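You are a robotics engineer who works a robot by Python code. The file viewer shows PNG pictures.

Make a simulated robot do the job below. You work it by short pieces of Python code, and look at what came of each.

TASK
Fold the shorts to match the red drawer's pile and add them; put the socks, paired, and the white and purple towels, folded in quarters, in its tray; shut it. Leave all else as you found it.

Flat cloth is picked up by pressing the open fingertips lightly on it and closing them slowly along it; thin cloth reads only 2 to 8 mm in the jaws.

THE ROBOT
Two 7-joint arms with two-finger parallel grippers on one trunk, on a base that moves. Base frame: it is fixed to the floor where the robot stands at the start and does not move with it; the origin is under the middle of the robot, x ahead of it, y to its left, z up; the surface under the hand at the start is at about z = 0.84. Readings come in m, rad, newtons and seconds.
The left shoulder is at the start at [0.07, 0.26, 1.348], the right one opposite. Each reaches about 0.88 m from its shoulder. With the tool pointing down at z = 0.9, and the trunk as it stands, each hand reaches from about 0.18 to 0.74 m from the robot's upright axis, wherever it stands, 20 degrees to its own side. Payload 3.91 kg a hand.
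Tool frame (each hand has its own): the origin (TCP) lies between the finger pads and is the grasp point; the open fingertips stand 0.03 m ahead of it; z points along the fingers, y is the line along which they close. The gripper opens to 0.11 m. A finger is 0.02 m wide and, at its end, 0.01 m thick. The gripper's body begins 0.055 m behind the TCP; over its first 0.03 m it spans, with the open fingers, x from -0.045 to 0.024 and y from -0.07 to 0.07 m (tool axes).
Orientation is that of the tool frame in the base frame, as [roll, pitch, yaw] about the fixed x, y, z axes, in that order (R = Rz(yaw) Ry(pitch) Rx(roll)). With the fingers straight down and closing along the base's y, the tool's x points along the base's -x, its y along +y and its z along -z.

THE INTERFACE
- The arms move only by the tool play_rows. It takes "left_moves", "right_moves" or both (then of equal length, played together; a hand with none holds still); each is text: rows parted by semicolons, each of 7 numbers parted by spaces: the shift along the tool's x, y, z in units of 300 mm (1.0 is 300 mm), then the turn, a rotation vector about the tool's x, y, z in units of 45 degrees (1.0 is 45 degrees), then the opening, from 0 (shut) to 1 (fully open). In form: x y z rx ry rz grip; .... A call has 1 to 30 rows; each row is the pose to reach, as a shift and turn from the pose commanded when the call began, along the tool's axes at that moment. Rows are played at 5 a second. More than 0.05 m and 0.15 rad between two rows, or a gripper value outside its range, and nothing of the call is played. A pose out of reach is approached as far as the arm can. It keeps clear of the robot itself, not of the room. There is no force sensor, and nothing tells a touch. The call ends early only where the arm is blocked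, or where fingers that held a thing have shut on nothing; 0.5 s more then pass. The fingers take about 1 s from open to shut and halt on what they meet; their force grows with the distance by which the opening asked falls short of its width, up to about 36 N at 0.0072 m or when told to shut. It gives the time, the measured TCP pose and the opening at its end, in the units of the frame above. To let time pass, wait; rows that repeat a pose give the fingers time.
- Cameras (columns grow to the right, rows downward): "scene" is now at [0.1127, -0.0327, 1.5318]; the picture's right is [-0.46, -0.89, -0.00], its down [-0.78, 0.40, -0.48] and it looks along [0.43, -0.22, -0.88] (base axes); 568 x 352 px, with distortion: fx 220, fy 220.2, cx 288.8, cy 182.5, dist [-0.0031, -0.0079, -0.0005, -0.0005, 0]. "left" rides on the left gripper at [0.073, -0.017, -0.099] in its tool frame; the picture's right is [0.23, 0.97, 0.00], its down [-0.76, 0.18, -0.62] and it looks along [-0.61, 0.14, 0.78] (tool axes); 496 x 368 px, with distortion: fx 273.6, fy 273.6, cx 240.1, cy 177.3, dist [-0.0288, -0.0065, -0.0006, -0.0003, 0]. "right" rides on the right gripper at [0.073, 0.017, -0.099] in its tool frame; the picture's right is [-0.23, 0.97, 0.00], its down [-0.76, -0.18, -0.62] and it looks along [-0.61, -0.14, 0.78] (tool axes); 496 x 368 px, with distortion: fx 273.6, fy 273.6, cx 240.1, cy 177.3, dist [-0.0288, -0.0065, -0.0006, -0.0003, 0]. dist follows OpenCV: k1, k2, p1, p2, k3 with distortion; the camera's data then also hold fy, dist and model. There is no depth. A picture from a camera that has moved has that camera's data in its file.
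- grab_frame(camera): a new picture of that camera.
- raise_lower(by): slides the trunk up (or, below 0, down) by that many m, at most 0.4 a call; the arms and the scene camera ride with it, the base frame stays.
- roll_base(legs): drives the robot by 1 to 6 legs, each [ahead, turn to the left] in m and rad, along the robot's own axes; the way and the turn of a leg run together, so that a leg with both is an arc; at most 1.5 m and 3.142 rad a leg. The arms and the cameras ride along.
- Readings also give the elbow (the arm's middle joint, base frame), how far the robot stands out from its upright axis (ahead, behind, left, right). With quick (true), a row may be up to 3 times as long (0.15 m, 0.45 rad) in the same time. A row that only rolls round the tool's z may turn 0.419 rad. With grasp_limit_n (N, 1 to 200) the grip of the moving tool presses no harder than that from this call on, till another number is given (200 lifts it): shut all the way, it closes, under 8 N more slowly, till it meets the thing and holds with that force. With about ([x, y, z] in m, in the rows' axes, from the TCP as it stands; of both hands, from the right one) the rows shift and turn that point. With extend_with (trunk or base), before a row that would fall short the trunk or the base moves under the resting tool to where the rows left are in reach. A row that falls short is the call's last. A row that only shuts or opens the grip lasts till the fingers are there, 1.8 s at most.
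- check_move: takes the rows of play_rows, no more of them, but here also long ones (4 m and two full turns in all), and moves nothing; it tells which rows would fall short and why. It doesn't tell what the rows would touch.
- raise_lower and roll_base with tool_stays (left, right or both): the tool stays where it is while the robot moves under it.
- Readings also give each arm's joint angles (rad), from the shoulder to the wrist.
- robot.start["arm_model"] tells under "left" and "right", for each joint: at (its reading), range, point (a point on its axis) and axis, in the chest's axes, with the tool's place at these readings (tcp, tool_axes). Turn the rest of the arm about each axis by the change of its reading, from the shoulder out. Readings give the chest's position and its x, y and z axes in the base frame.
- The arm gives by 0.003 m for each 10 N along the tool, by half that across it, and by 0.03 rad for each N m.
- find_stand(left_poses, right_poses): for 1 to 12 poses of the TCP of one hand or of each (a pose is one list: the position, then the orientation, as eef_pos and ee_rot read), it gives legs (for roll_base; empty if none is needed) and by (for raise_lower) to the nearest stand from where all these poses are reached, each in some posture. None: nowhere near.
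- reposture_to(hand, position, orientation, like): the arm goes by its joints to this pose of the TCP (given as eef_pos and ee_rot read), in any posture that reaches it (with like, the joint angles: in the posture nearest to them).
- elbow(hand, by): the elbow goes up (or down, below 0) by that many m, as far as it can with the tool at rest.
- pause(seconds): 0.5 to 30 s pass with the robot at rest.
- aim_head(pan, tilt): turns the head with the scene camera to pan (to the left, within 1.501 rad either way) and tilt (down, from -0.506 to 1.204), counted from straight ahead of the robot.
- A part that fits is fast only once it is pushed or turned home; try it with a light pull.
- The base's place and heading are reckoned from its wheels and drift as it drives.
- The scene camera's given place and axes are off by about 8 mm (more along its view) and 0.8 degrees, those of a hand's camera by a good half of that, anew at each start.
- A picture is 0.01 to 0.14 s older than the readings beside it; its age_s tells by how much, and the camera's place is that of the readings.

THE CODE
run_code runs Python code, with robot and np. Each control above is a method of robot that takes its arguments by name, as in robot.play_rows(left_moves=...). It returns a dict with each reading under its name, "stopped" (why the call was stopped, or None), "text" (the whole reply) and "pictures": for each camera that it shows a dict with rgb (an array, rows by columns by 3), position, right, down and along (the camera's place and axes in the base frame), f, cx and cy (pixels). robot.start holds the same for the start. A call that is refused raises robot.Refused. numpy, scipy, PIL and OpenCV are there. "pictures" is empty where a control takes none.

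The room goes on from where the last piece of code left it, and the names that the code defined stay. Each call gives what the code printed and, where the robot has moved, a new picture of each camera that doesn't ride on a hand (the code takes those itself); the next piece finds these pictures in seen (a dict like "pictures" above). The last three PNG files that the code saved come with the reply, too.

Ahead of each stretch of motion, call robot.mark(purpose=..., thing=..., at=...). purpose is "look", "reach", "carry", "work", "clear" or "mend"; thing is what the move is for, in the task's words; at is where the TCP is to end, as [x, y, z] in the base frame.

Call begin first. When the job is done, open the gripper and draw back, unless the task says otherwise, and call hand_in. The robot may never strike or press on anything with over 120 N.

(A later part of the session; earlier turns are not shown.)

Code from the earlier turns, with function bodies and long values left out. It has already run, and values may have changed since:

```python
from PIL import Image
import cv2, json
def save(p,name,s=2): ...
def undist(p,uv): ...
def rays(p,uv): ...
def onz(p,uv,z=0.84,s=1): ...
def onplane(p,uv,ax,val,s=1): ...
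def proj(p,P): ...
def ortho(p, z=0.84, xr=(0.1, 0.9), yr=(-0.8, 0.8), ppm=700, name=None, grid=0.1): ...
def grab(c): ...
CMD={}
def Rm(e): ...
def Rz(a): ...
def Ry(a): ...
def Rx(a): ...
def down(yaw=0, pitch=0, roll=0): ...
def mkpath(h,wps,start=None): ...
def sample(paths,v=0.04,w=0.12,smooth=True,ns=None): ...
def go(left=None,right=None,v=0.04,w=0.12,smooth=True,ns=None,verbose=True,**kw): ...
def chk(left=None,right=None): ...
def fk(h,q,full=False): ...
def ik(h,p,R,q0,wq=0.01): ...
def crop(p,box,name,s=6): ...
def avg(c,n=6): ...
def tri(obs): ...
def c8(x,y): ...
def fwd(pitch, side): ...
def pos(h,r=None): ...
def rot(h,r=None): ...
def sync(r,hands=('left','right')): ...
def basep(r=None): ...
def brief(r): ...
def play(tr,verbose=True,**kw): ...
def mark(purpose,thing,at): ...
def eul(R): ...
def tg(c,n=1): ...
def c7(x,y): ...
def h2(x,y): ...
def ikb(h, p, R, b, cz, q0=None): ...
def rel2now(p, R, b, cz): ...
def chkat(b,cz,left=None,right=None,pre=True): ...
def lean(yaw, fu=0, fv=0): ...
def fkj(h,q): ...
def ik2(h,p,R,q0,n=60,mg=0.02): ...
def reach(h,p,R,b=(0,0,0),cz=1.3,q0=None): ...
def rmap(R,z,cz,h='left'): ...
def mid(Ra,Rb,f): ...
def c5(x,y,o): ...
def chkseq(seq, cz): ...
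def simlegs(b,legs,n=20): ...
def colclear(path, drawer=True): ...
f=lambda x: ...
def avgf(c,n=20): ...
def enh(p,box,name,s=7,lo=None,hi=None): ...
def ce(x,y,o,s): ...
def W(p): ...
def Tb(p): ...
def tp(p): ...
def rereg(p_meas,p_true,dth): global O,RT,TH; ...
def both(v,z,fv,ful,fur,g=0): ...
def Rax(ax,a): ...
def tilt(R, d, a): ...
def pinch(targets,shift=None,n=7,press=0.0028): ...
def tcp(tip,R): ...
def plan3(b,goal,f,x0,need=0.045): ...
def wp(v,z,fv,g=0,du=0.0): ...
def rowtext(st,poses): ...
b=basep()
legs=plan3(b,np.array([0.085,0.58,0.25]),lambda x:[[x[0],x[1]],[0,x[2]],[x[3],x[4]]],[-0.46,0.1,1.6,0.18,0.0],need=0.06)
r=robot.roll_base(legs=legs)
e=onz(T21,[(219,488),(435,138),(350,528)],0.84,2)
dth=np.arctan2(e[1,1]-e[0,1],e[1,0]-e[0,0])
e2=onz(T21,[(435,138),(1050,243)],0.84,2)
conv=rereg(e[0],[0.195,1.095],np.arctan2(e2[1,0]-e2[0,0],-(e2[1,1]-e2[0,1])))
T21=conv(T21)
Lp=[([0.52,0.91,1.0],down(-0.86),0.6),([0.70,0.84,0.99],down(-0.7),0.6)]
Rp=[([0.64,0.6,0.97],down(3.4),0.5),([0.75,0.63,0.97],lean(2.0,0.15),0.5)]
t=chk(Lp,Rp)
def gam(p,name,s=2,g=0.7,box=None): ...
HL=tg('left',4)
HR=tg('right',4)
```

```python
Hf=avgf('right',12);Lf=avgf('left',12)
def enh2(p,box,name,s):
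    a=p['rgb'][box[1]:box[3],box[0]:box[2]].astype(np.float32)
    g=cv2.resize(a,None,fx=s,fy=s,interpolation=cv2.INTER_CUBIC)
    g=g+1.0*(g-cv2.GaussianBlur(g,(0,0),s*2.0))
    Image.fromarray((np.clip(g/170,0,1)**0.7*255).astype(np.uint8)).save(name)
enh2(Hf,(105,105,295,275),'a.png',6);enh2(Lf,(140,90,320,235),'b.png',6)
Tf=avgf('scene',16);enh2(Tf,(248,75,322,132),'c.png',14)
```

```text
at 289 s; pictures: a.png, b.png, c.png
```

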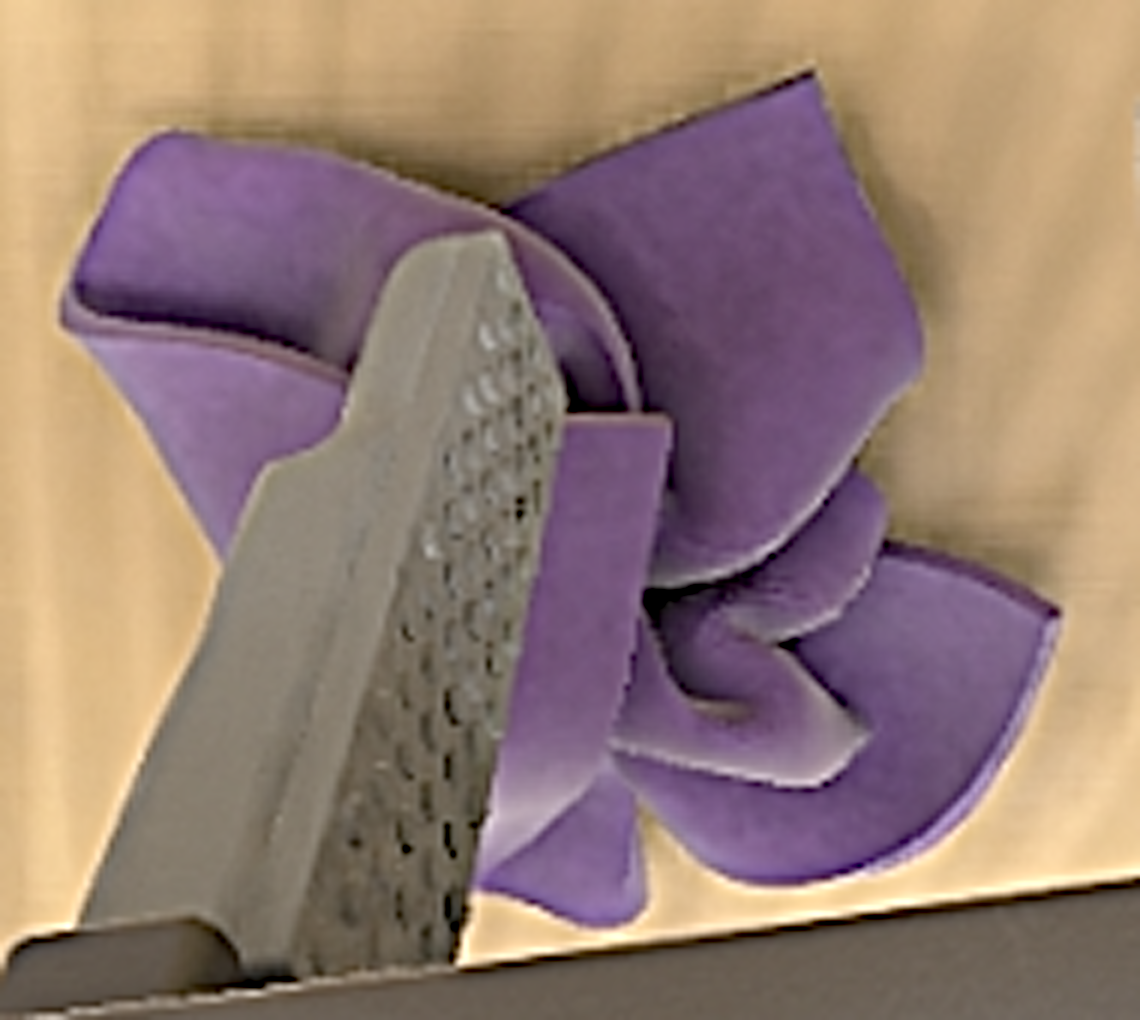

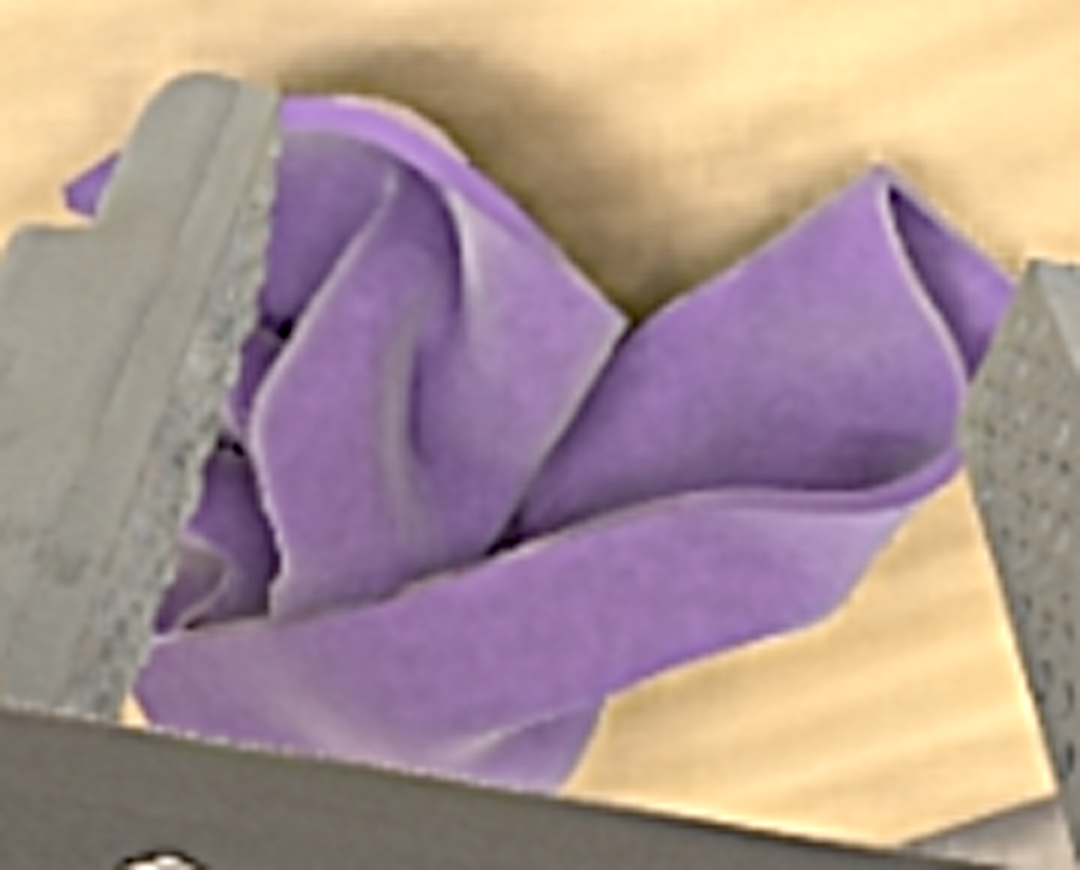

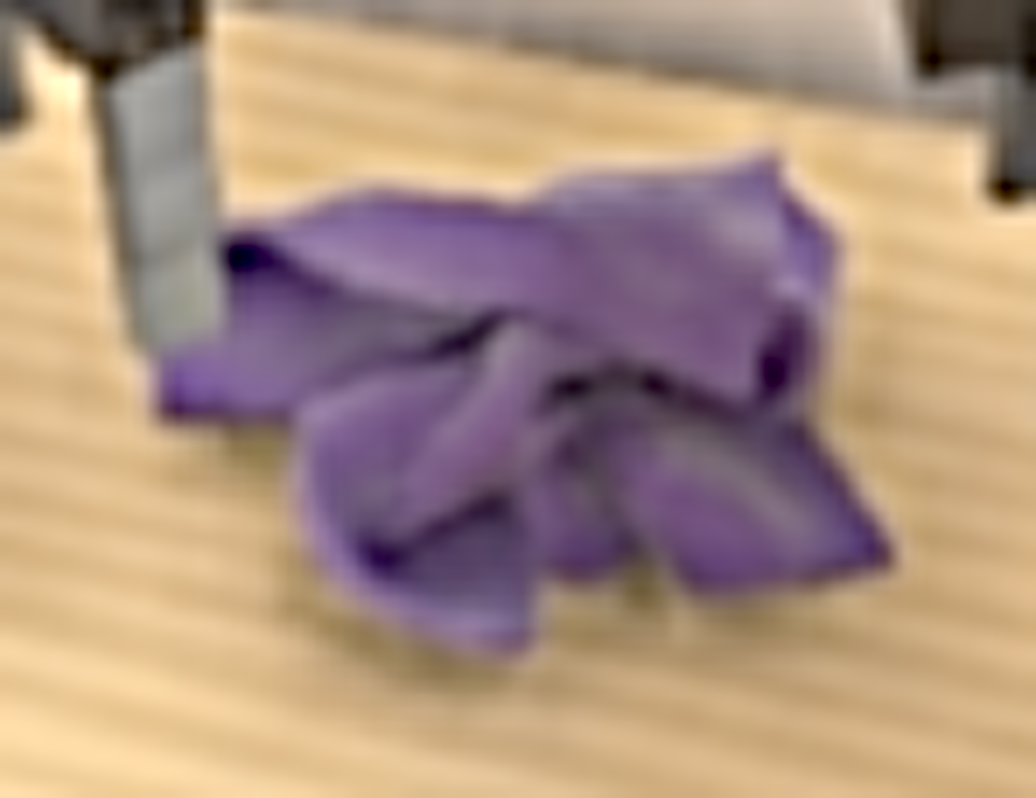

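```python
oR=(105,105);oL=(140,90);oS=(248,75)
def cR(x,y): return (Hf,ce(x,y,oR,6))
def cL(x,y): return (Lf,ce(x,y,oL,6))
def cS(x,y): return (Tf,ce(x,y,oS,14))
for n,o in (('C1',[cR(815,72),cS(895,562)]),('b bend',[cR(922,365),cS(688,595)]),('C3',[cR(1060,612),cL(63,190),cS(528,655)]),('C3 rl',[cR(1060,612),cL(63,190)]),('C2',[cR(668,415),cS(755,402)]),('c end',[cR(885,545),cS(535,575)]),('left lobe',[cL(880,168),cS(162,415)])):
    X,e=tri(o);print(n,X.round(4),e)
print(onz(Hf,[ce(815,72,oR,6),ce(505,208,oR,6),ce(922,365,oR,6)],0.845).round(3))
```

```text
C1 [0.7603 0.66   0.849 ] [array([ 1.5, -2.3]), array([-0.5, -0.5])]
b bend [0.7338 0.7058 0.8512] [array([ 0.2, -0.3]), array([-0.1, -0.1])]
C3 [0.7007 0.7427 0.8563] [array([-0.9, -2.6]), array([-3.4,  1. ]), array([-1.3, -0.2])]
C3 rl [0.7    0.746  0.8567] [array([-1.2,  0.1]), array([-1.2, -0.9])]
C2 [0.7679 0.6991 0.8857] [array([ 1.8, -2.1]), array([-0.4, -0.6])]
c end [0.7307 0.7442 0.8518] [array([ 0.3, -0.3]), array([-0.1, -0.1])]
left lobe [0.7671 0.8569 0.8408] [array([-1.3,  4.1]), array([-0.9,  0.8])]
[[0.761 0.664 0.845]
 [0.805 0.701 0.845]
 [0.733 0.711 0.845]]
at 289 s; pictures: none, as the robot has not moved
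```

```python
bis=np.array([0.17,0.985])
for a in (0.15,0.22,0.3):
    R1=tilt(down(1.4),bis,a);g1=tcp([0.763,0.678,0.8405],R1)
    chk(None,[(g1+[0,-0.004,0.04],R1,0.55),(g1,R1,0.55)])
R1b=tilt(down(1.4),bis,0.65);g1b=tcp([0.76,0.668,0.853],R1b)
for a in (0.1,0.2):
    R3=lean(0,a);g3=tcp([0.714,0.757,0.8405],R3)
    chk([(CMD['left'][0],CMD['left'][1],0.5),(g3+[0,0.01,0.06],R3,0.4),(g3,R3,0.4)],[(g1b,R1b,0),(g1b,R1b,0),(g1b,R1b,0)])
```

```text
every row is in reach
every row is in reach
every row is in reach
every row is in reach
every row is in reach
at 289 s; pictures: scene
```

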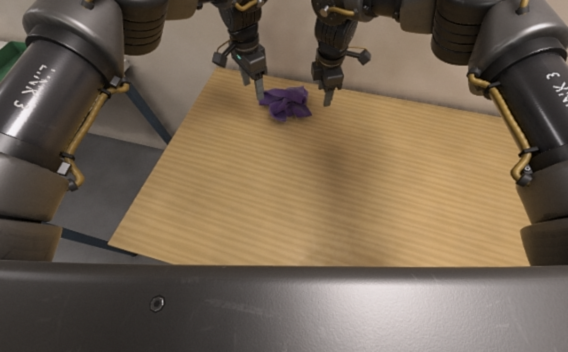

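```python
R1=tilt(down(1.4),bis,0.15);g1=tcp([0.763,0.678,0.8405],R1)
mark('reach','purple towel',g1)
go(None,[(g1+[0,-0.012,0.045],R1,0.58),(g1+[0,-0.003,0.012],R1,0.58),(g1,R1,0.58)],v=[0.03,0.02,0.006])
HR=tg('right',2);gam(HR,'b.png')
```

```text
left [0.7007 0.8386 0.9899] z [ 0.  0. -1.] x [-0.77  0.64  0.  ] w 0.0661 q [ 1.75 -0.07 -2.2   0.77 -1.22  0.57  1.52] el [0.46 0.88 1.3 ]
right [0.763  0.6734 0.8711] z [ 0.02  0.14 -0.99] x [-0.17 -0.98 -0.14] w 0.0638 q [ 1.44 -0.23 -2.34  0.34 -0.97  0.68  1.27] el [0.53 0.53 1.18]
t 291.8 base [0.079 0.576 0.241] chest z 1.2473 stopped None
at 292 s; pictures: scene, b.png
```

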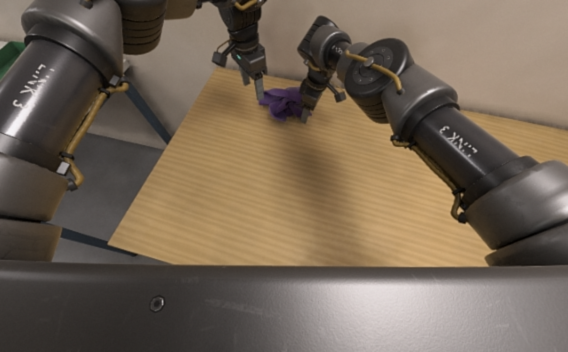

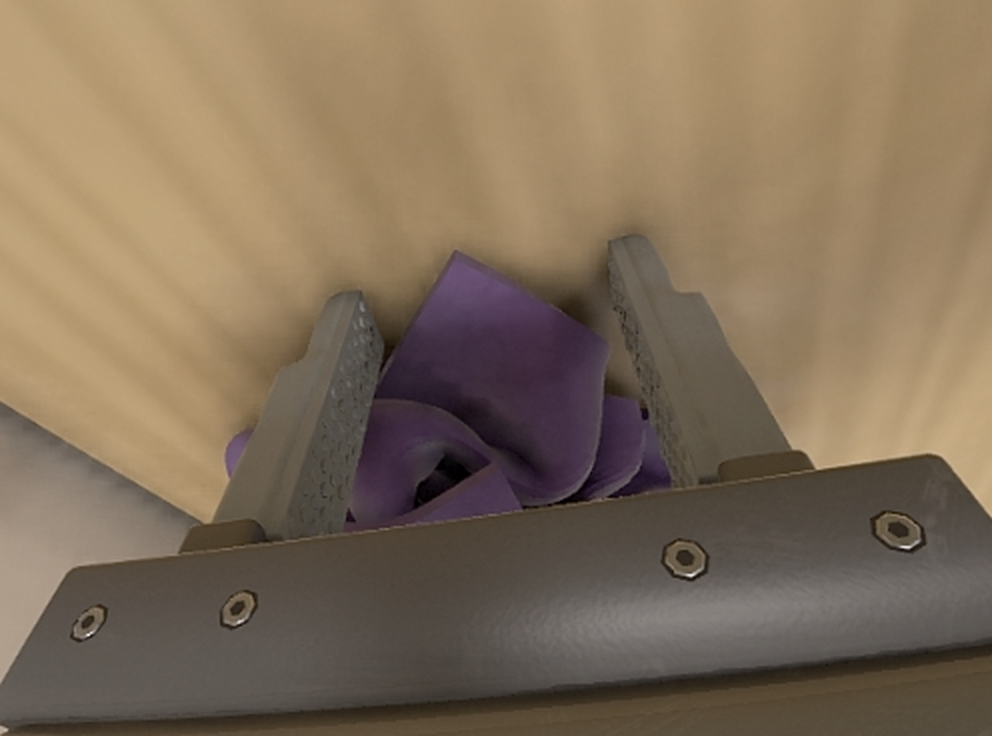

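```python
print(CMD)
print(basep())
```

```text
{'left': [array([0.7 , 0.84, 0.99]), array([[-0.76484219,  0.64421769,  0.        ],
       [ 0.64421769,  0.76484219,  0.        ],
       [ 0.        ,  0.        , -1.        ]]), np.float64(0.6)], 'right': [array([0.76223753, 0.67358217, 0.87016313]), array([[-1.68057390e-01, -9.85449522e-01,  2.54156043e-02],
       [-9.74384400e-01,  1.69968348e-01,  1.47261001e-01],
       [-1.49438132e-01, -1.62687288e-05, -9.88771078e-01]]), np.float64(0.58)]}
[0.07870769 0.57624616 0.24073347]
at 292 s; pictures: none, as the robot has not moved
```

```python
ps=tg('scene',4);pl=tg('left',4);pr=tg('right',4)
save(ps,'s.png');save(pl,'l.png');save(pr,'r.png')
```

```text
at 292 s; pictures: s.png, l.png, r.png
```

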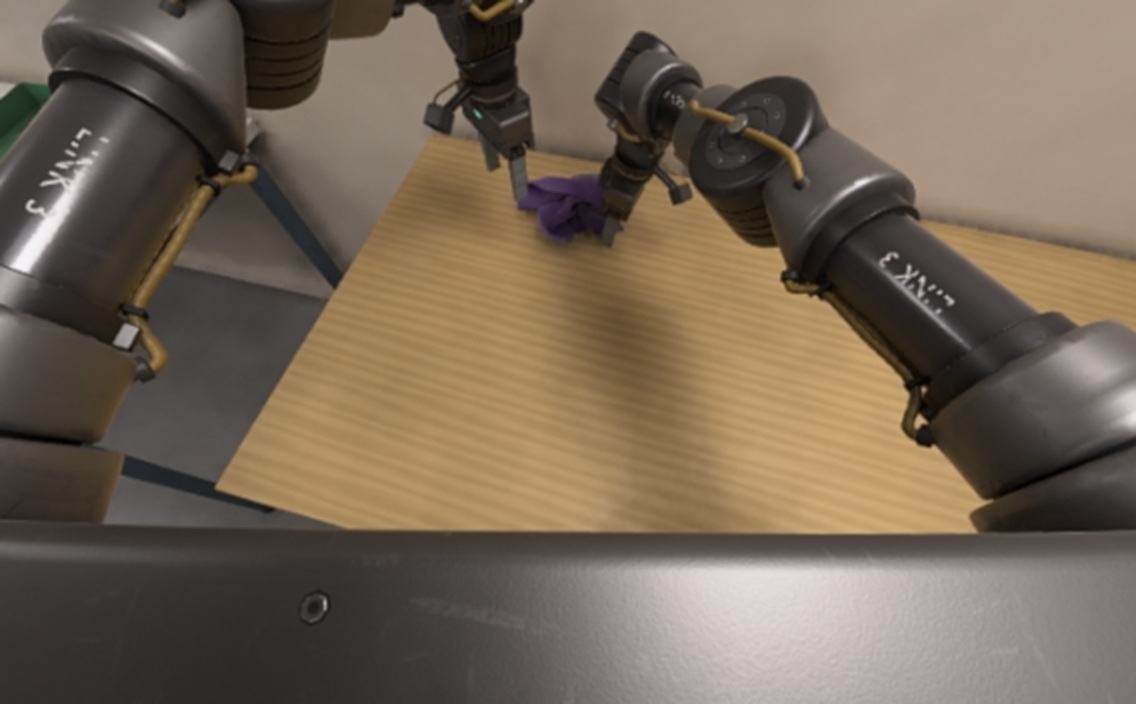

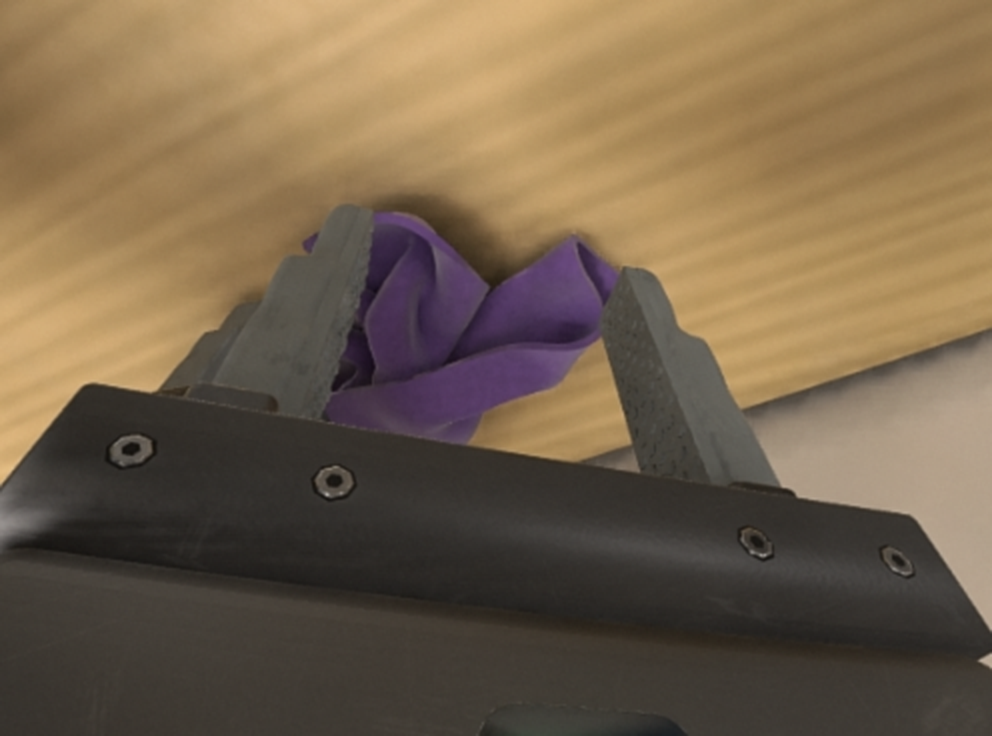

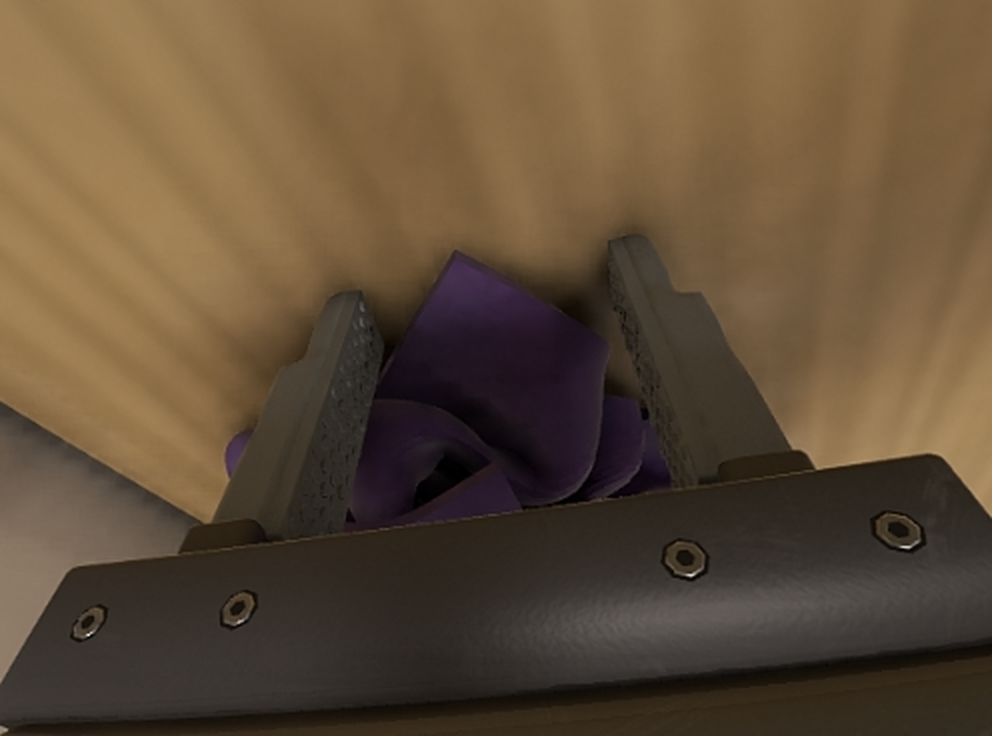

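```python
mark('reach','corner of the purple towel',CMD['right'][0]+[0.001,0.005,0])
pinch(['right'],shift={'right':[0.001,0.005,-0.0005]},n=6)
pr=tg('right',4);pl=tg('left',4)
Image.fromarray(gam(pr['rgb'],0.6) if False else pr['rgb']).resize((992,736),Image.LANCZOS).save('r.png');save(pl,'l.png')
```

```text
left [0.7005 0.8383 0.9902] z [ 0.  0. -1.] x [-0.77  0.64  0.  ] w 0.0661 q [ 1.74 -0.07 -2.2   0.77 -1.22  0.57  1.52] el [0.46 0.88 1.3 ]
right [0.7632 0.678  0.8711] z [ 0.03  0.14 -0.99] x [-0.17 -0.97 -0.15] w 0.0045 q [ 1.45 -0.24 -2.4   0.36 -0.91  0.72  1.35] el [0.53 0.53 1.18]
t 299.7 base [0.079 0.576 0.241] chest z 1.2477 stopped None
at 300 s; pictures: scene, r.png, l.png
```

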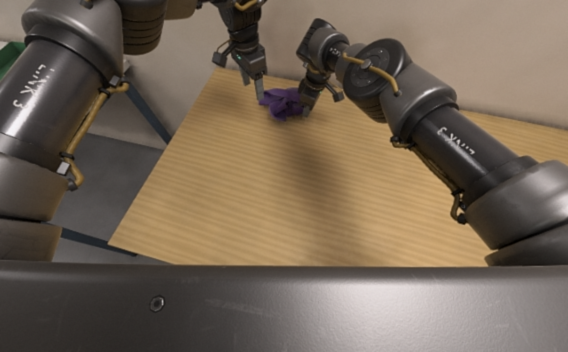

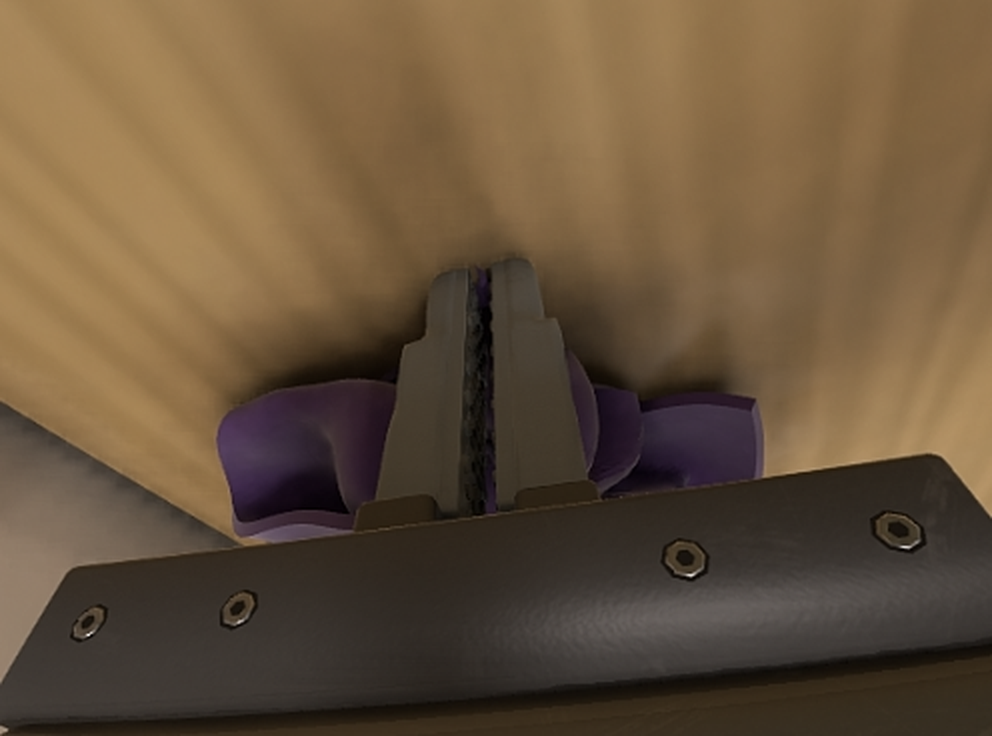

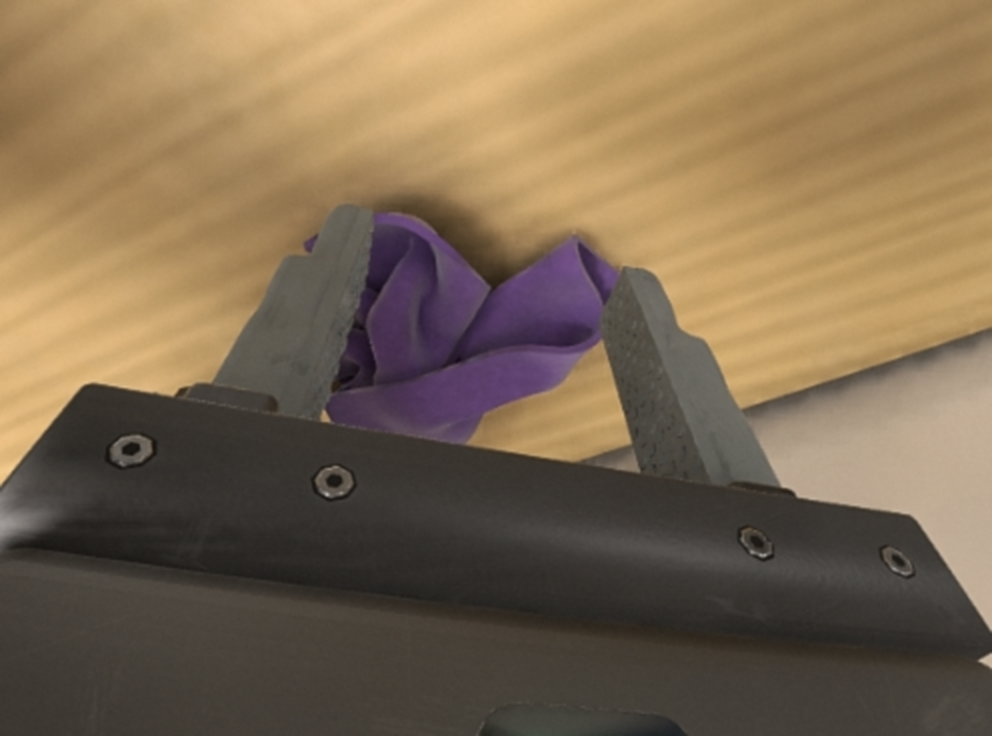

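```python
print(g1b, R1b.round(2))
R3=lean(0,0.15)
t3=np.array([0.714,0.757,0.8405])
hov=tcp(t3+[-0.012,0.008,0.05],R3)
r=chk(left=[(hov,R3,0.42),(tcp(t3,R3),R3,0.42)],right=[(g1b,R1b,0.0),(g1b,R1b,0.0)])
print(proj(pl,[0.700,0.745,0.857])*2, proj(pl,[0.731,0.744,0.857])*2)
```

```text
[0.7569122  0.65010891 0.87688251] [[-0.14 -0.99  0.1 ]
 [-0.78  0.17  0.6 ]
 [-0.61 -0.   -0.8 ]]
every row is in reach
[[298.65852029 242.46122472]] [[336.44467265 293.6081568 ]]
at 300 s; pictures: scene
```

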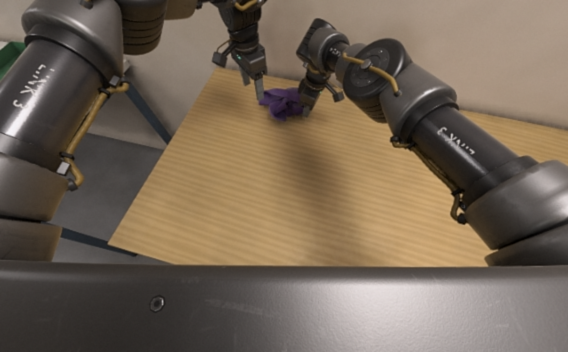

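```python
mark('reach','second corner of the purple towel',hov)
go(left=[(hov,R3,0.42)],right=[(g1b,R1b,0.0)],v=0.025,w=0.11)
pl=tg('left',4);pr=tg('right',4);ps=tg('scene',4)
def gsave(p,name,s=2,g=0.65,box=None):
    a=p['rgb'] if box is None else p['rgb'][box[1]:box[3],box[0]:box[2]]
    a=(255*(a/255.)**g).astype(np.uint8)
    Image.fromarray(a).resize((a.shape[1]*s,a.shape[0]*s),Image.LANCZOS).save(name)
gsave(pl,'l.png');gsave(pr,'r.png')
print(proj(pl,[[0.700,0.745,0.857],[0.731,0.744,0.857],[0.714,0.735,0.84],[0.714,0.779,0.84]])*2)
```

```text
left [0.6983 0.7646 0.919 ] z [ 0.15 -0.   -0.99] x [-0.99 -0.   -0.15] w 0.0462 q [ 1.56 -0.05 -1.88  0.92 -1.21  0.07  2.34] el [0.46 0.88 1.24]
right [0.7578 0.6503 0.8763] z [ 0.1   0.59 -0.8 ] x [-0.14 -0.79 -0.6 ] w 0.0043 q [ 1.34  0.35 -1.69  1.1  -0.7   0.16  1.18] el [0.58 0.32 1.16]
t 301.7 base [0.079 0.576 0.241] chest z 1.2477 stopped None
[[420.4164972  187.71999196]
 [404.12475581 266.45055195]
 [390.77448892 191.19966186]
 [516.07703763 218.92980757]]
at 302 s; pictures: scene, l.png, r.png
```

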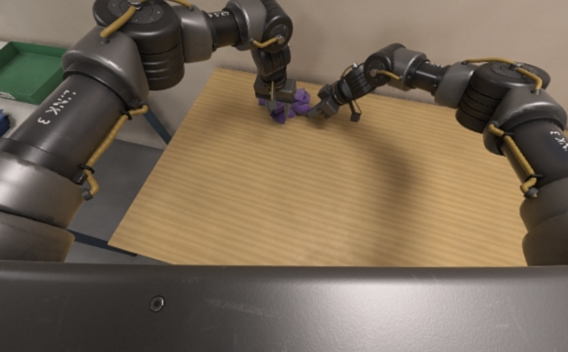

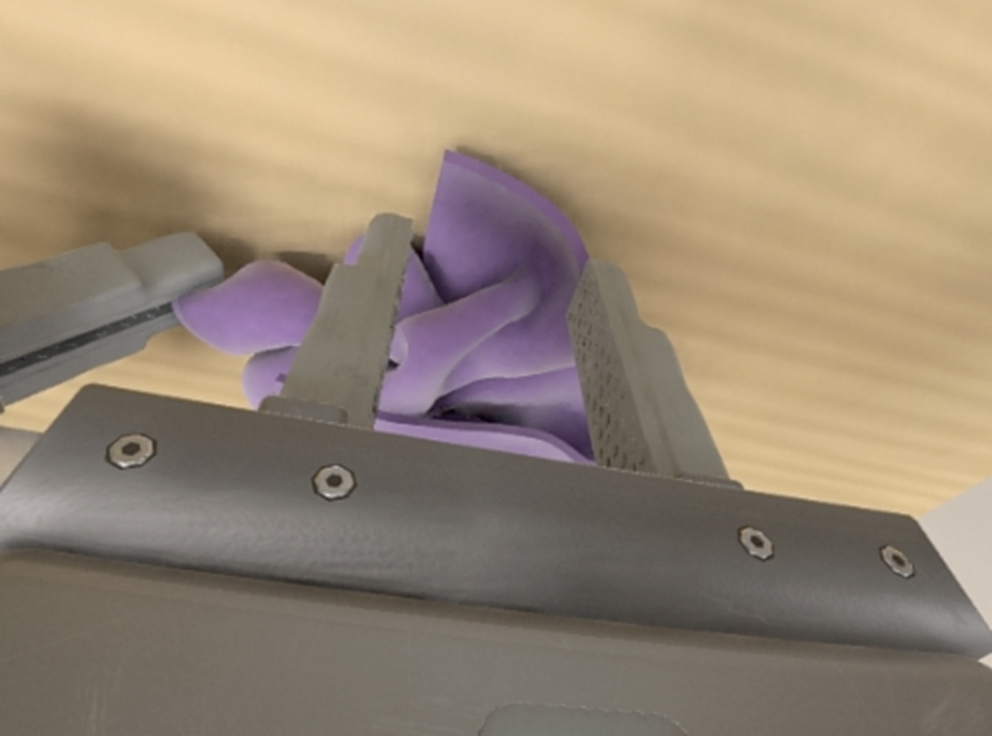

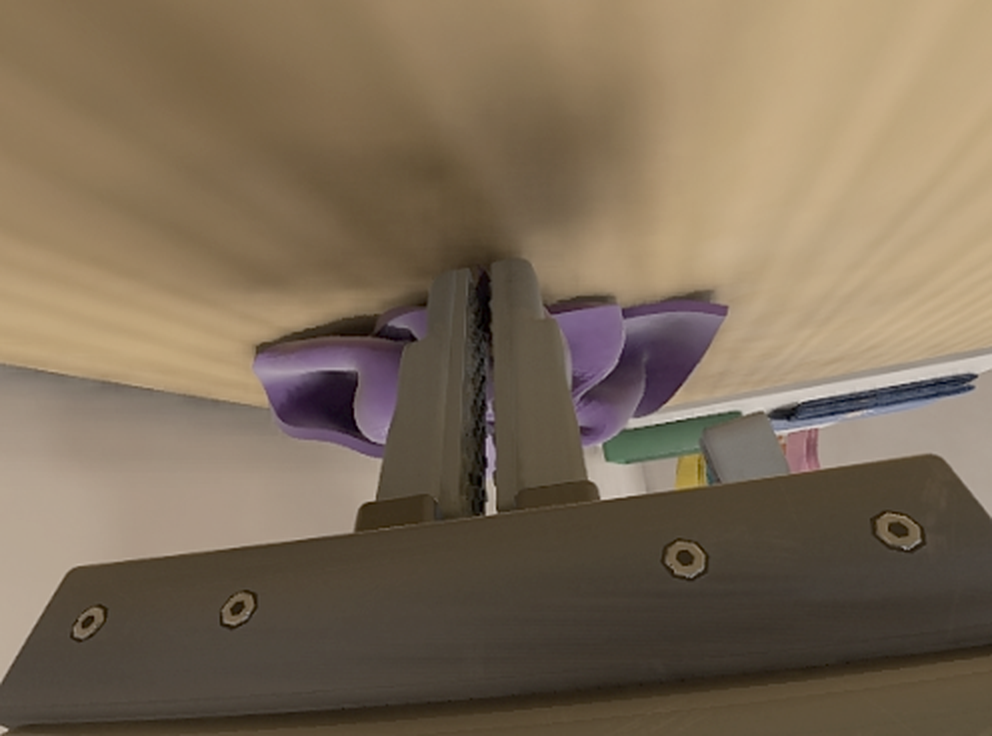

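```python
X,e=tri([(pl,h2(446,150)),(pr,h2(727,308))]) if h2.__code__.co_argcount==2 else tri([(pl,h2((446,150))),(pr,h2((727,308)))])
print(X,e)
for uv in [(424,255),(435,200),(500,172),(555,205),(588,255)]:
    print(uv,[onz(pl,uv,z,2)[0].round(3) for z in (0.845,0.855,0.865)])
gsave(pl,'l.png',s=6,box=(160,60,320,230));gsave(pr,'r.png',s=7,box=(270,130,380,240))
```

```text
[0.69040517 0.75077198 0.85371966] [array([0.2, 4.2]), array([ 2.5, -2.1])]
(424, 255) [array([0.734, 0.75 , 0.845]), array([0.726, 0.75 , 0.855]), array([0.718, 0.75 , 0.865])]
(435, 200) [array([0.71 , 0.75 , 0.845]), array([0.704, 0.75 , 0.855]), array([0.698, 0.75 , 0.865])]
(500, 172) [array([0.695, 0.768, 0.845]), array([0.69 , 0.767, 0.855]), array([0.685, 0.766, 0.865])]
(555, 205) [array([0.702, 0.789, 0.845]), array([0.697, 0.786, 0.855]), array([0.691, 0.784, 0.865])]
(588, 255) [array([0.719, 0.807, 0.845]), array([0.712, 0.803, 0.855]), array([0.705, 0.799, 0.865])]
at 302 s; pictures: l.png, r.png
```

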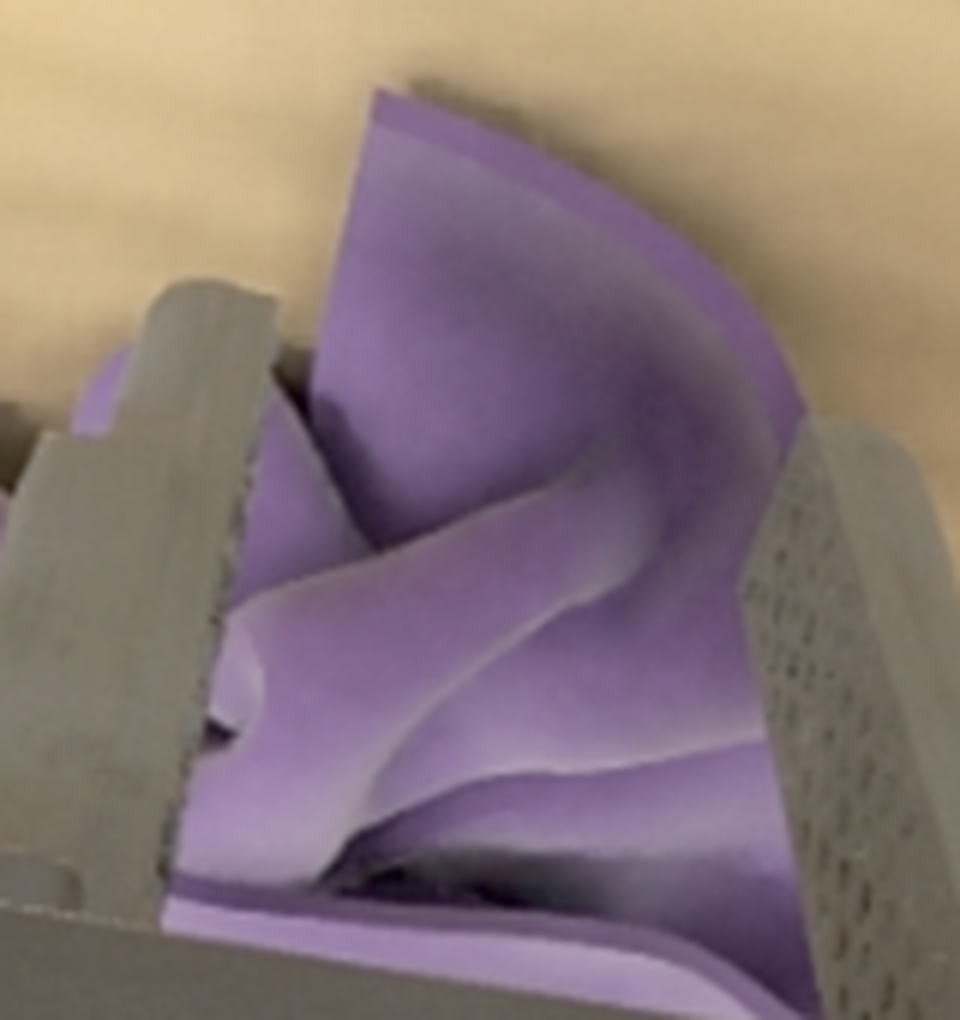

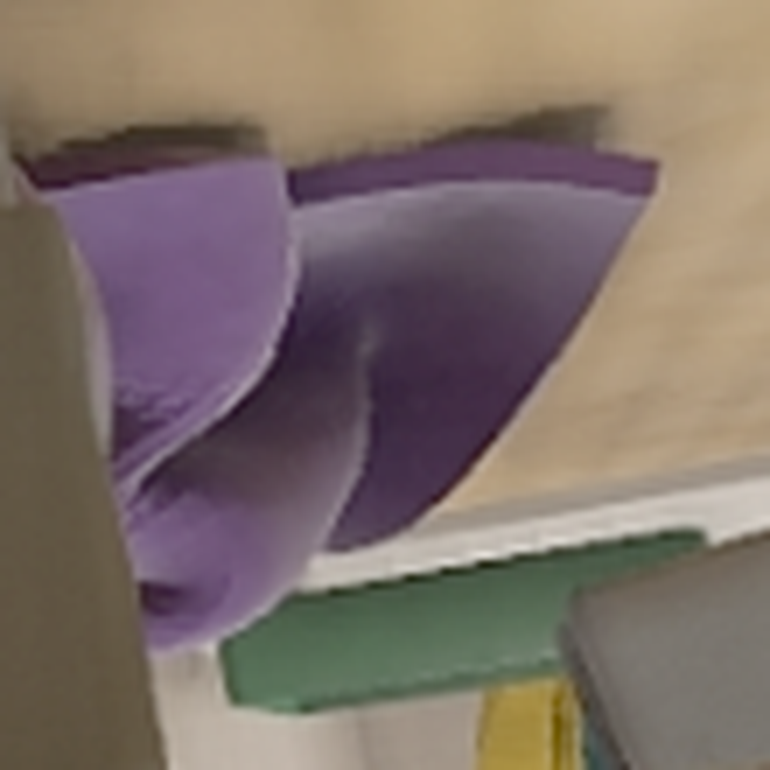

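```python
t3=np.array([0.706,0.759,0.8405])
g3=tcp(t3,R3)
mark('reach','second corner of the purple towel',g3)
go(left=[(g3+[-0.002,0,0.018],R3,0.42),(g3,R3,0.42)],v=[0.018,0.01],verbose=False)
pl0=tg('left',2)
pinch(['left'],n=5)
pl=tg('left',4);pr=tg('right',4)
gsave(pl0,'l0.png');gsave(pl,'l.png');gsave(pr,'r.png')
```

```text
left [0.7026 0.7582 0.8724] z [ 0.15  0.   -0.99] x [-0.99 -0.   -0.15] w 0.0063 q [ 1.47 -0.11 -1.92  0.77 -1.14  0.07  2.28] el [0.46 0.86 1.2 ]
right [0.7573 0.6499 0.8768] z [ 0.1   0.59 -0.8 ] x [-0.14 -0.79 -0.6 ] w 0.0043 q [ 1.34  0.35 -1.69  1.1  -0.7   0.16  1.18] el [0.58 0.32 1.16]
t 306.1 base [0.079 0.576 0.241] chest z 1.2477 stopped None
at 306 s; pictures: scene, l0.png, l.png, r.png
```

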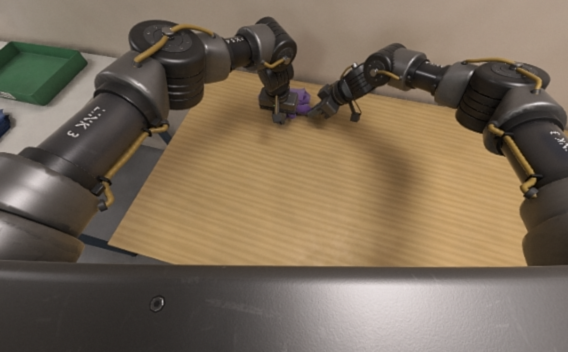

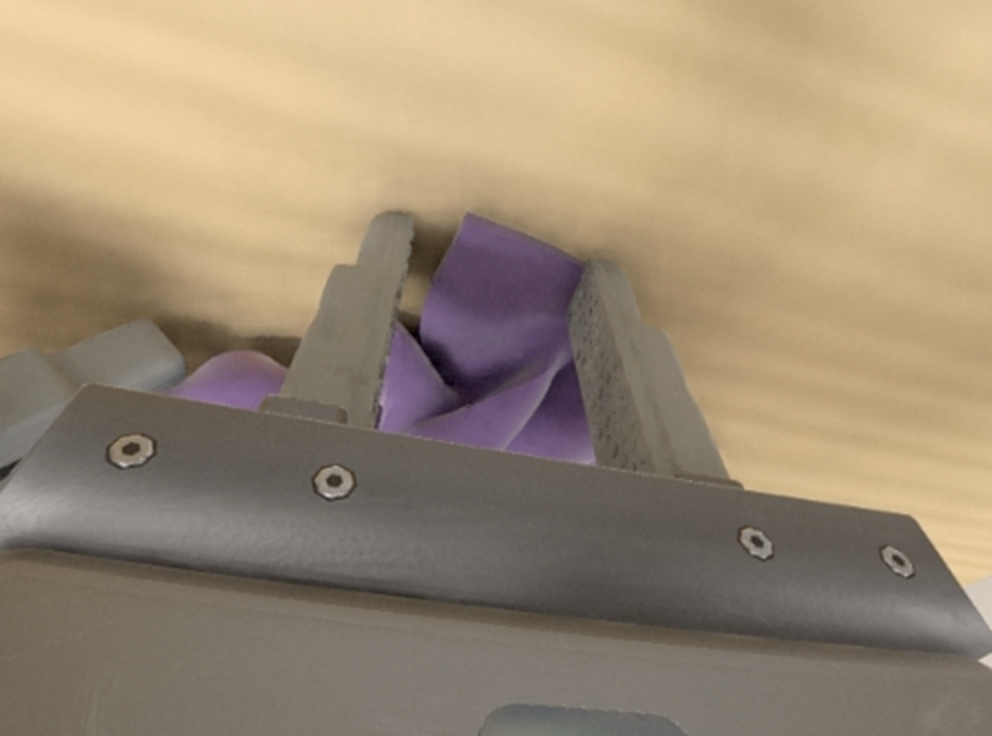

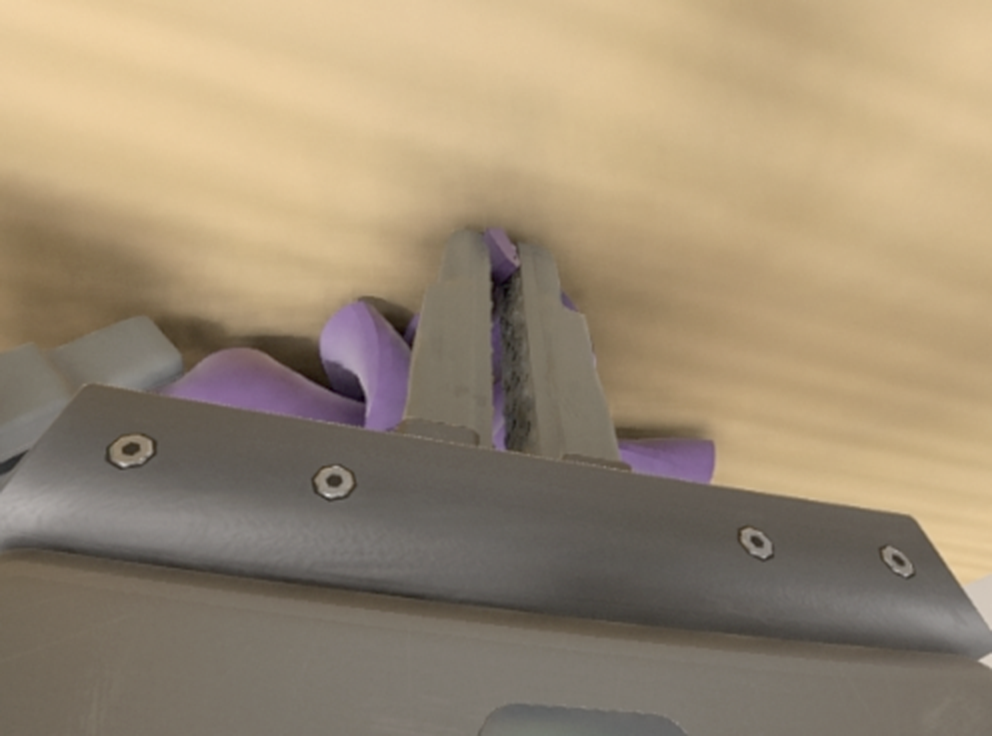

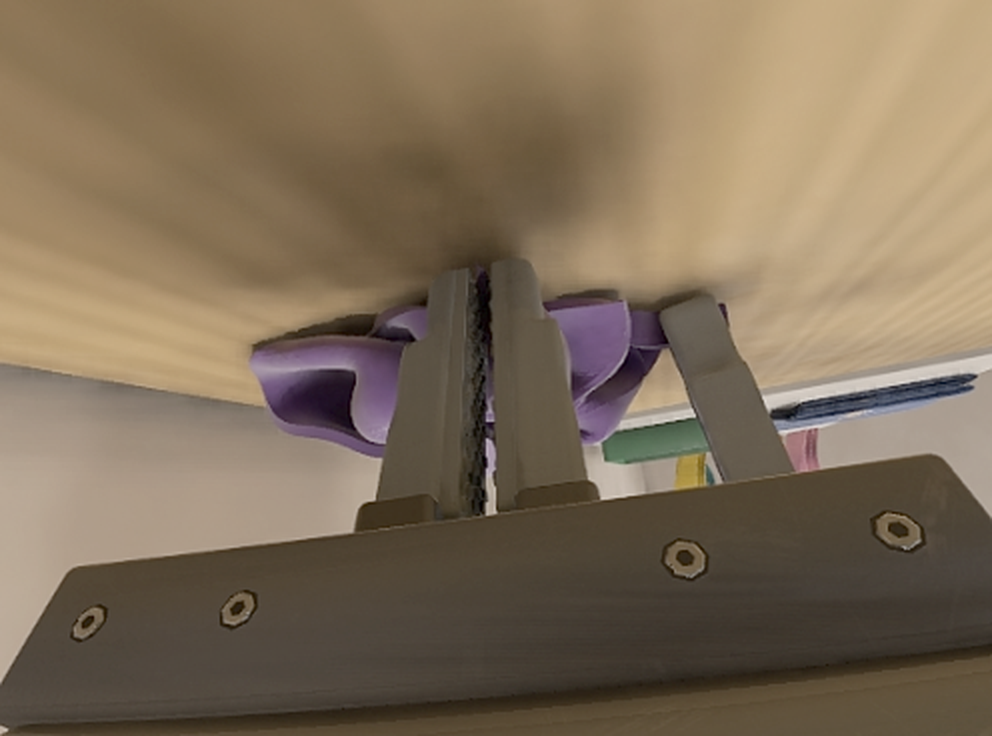

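```python
b=basep();th=b[2]
ef=np.array([np.cos(th),np.sin(th),0]);el_=np.array([-np.sin(th),np.cos(th),0])
def RP(x,y,z): return np.array([b[0],b[1],0])+x*ef+y*el_+[0,0,z]
def RR(yaw,fu=0,fv=0): return Rz(th)@lean(yaw,fu,fv)
print('rel now',[(Rz(th).T@(CMD[h][0]-[b[0],b[1],0])).round(3) for h in ('left','right')])
for z,x,fu in [(1.15,0.62,0.6),(1.18,0.62,0.8),(1.18,0.6,0.6)]:
    L=[(RP(0.645,0.05,0.97),RR(-0.6,0.25,-0.05),0),(RP(x,0.09,z),RR(-np.pi/2,fu,-0.25),0)]
    Rr=[(RP(0.665,-0.10,0.97),RR(1.3,0.25,0.5),0),(RP(x,-0.11,z),RR(np.pi/2,fu,0.25),0)]
    chk(L,Rr)
```

```text
rel now [array([0.648, 0.029, 0.87 ]), array([ 0.676, -0.09 ,  0.877])]
every row is in reach
every row is in reach
every row is in reach
at 306 s; pictures: scene
```

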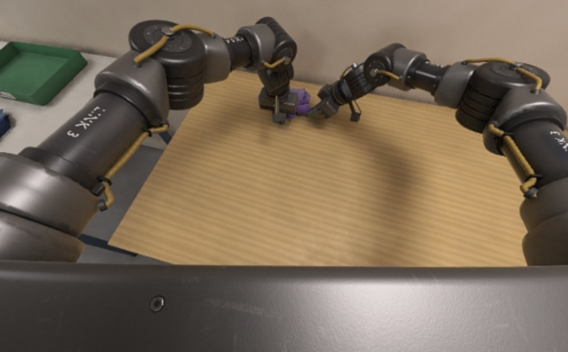

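```python
z,x,fu=1.18,0.60,0.65
L=[(RP(0.645,0.05,0.97),RR(-0.6,0.25,-0.05),0),(RP(x,0.10,z),RR(-np.pi/2,fu,-0.25),0)]
Rr=[(RP(0.665,-0.10,0.97),RR(1.3,0.25,0.5),0),(RP(x,-0.11,z),RR(np.pi/2,fu,0.25),0)]
mark('work','purple towel: lift and spread it',L[-1][0])
go(left=L,right=Rr,v=0.03,w=0.11)
ps=tg('scene',4);pl=tg('left',4);pr=tg('right',4)
gsave(ps,'s.png');gsave(pl,'l.png');gsave(pr,'r.png')
```

```text
left [0.6386 0.8161 1.1795] z [ 0.63 -0.05 -0.77] x [-0.23  0.94 -0.25] w 0.0043 q [ 2.12  0.39 -1.87  1.9  -1.08 -0.18  1.62] el [0.36 1.03 1.43]
right [0.6883 0.6138 1.1795] z [ 0.54  0.34 -0.77] x [ 0.23 -0.94 -0.25] w 0.0042 q [ 2.01  0.43 -1.7   1.89 -1.22 -0.23  1.56] el [0.55 0.29 1.4 ]
t 309.9 base [0.079 0.576 0.241] chest z 1.2481 stopped None
at 313 s; pictures: scene, s.png, l.png, r.png
```

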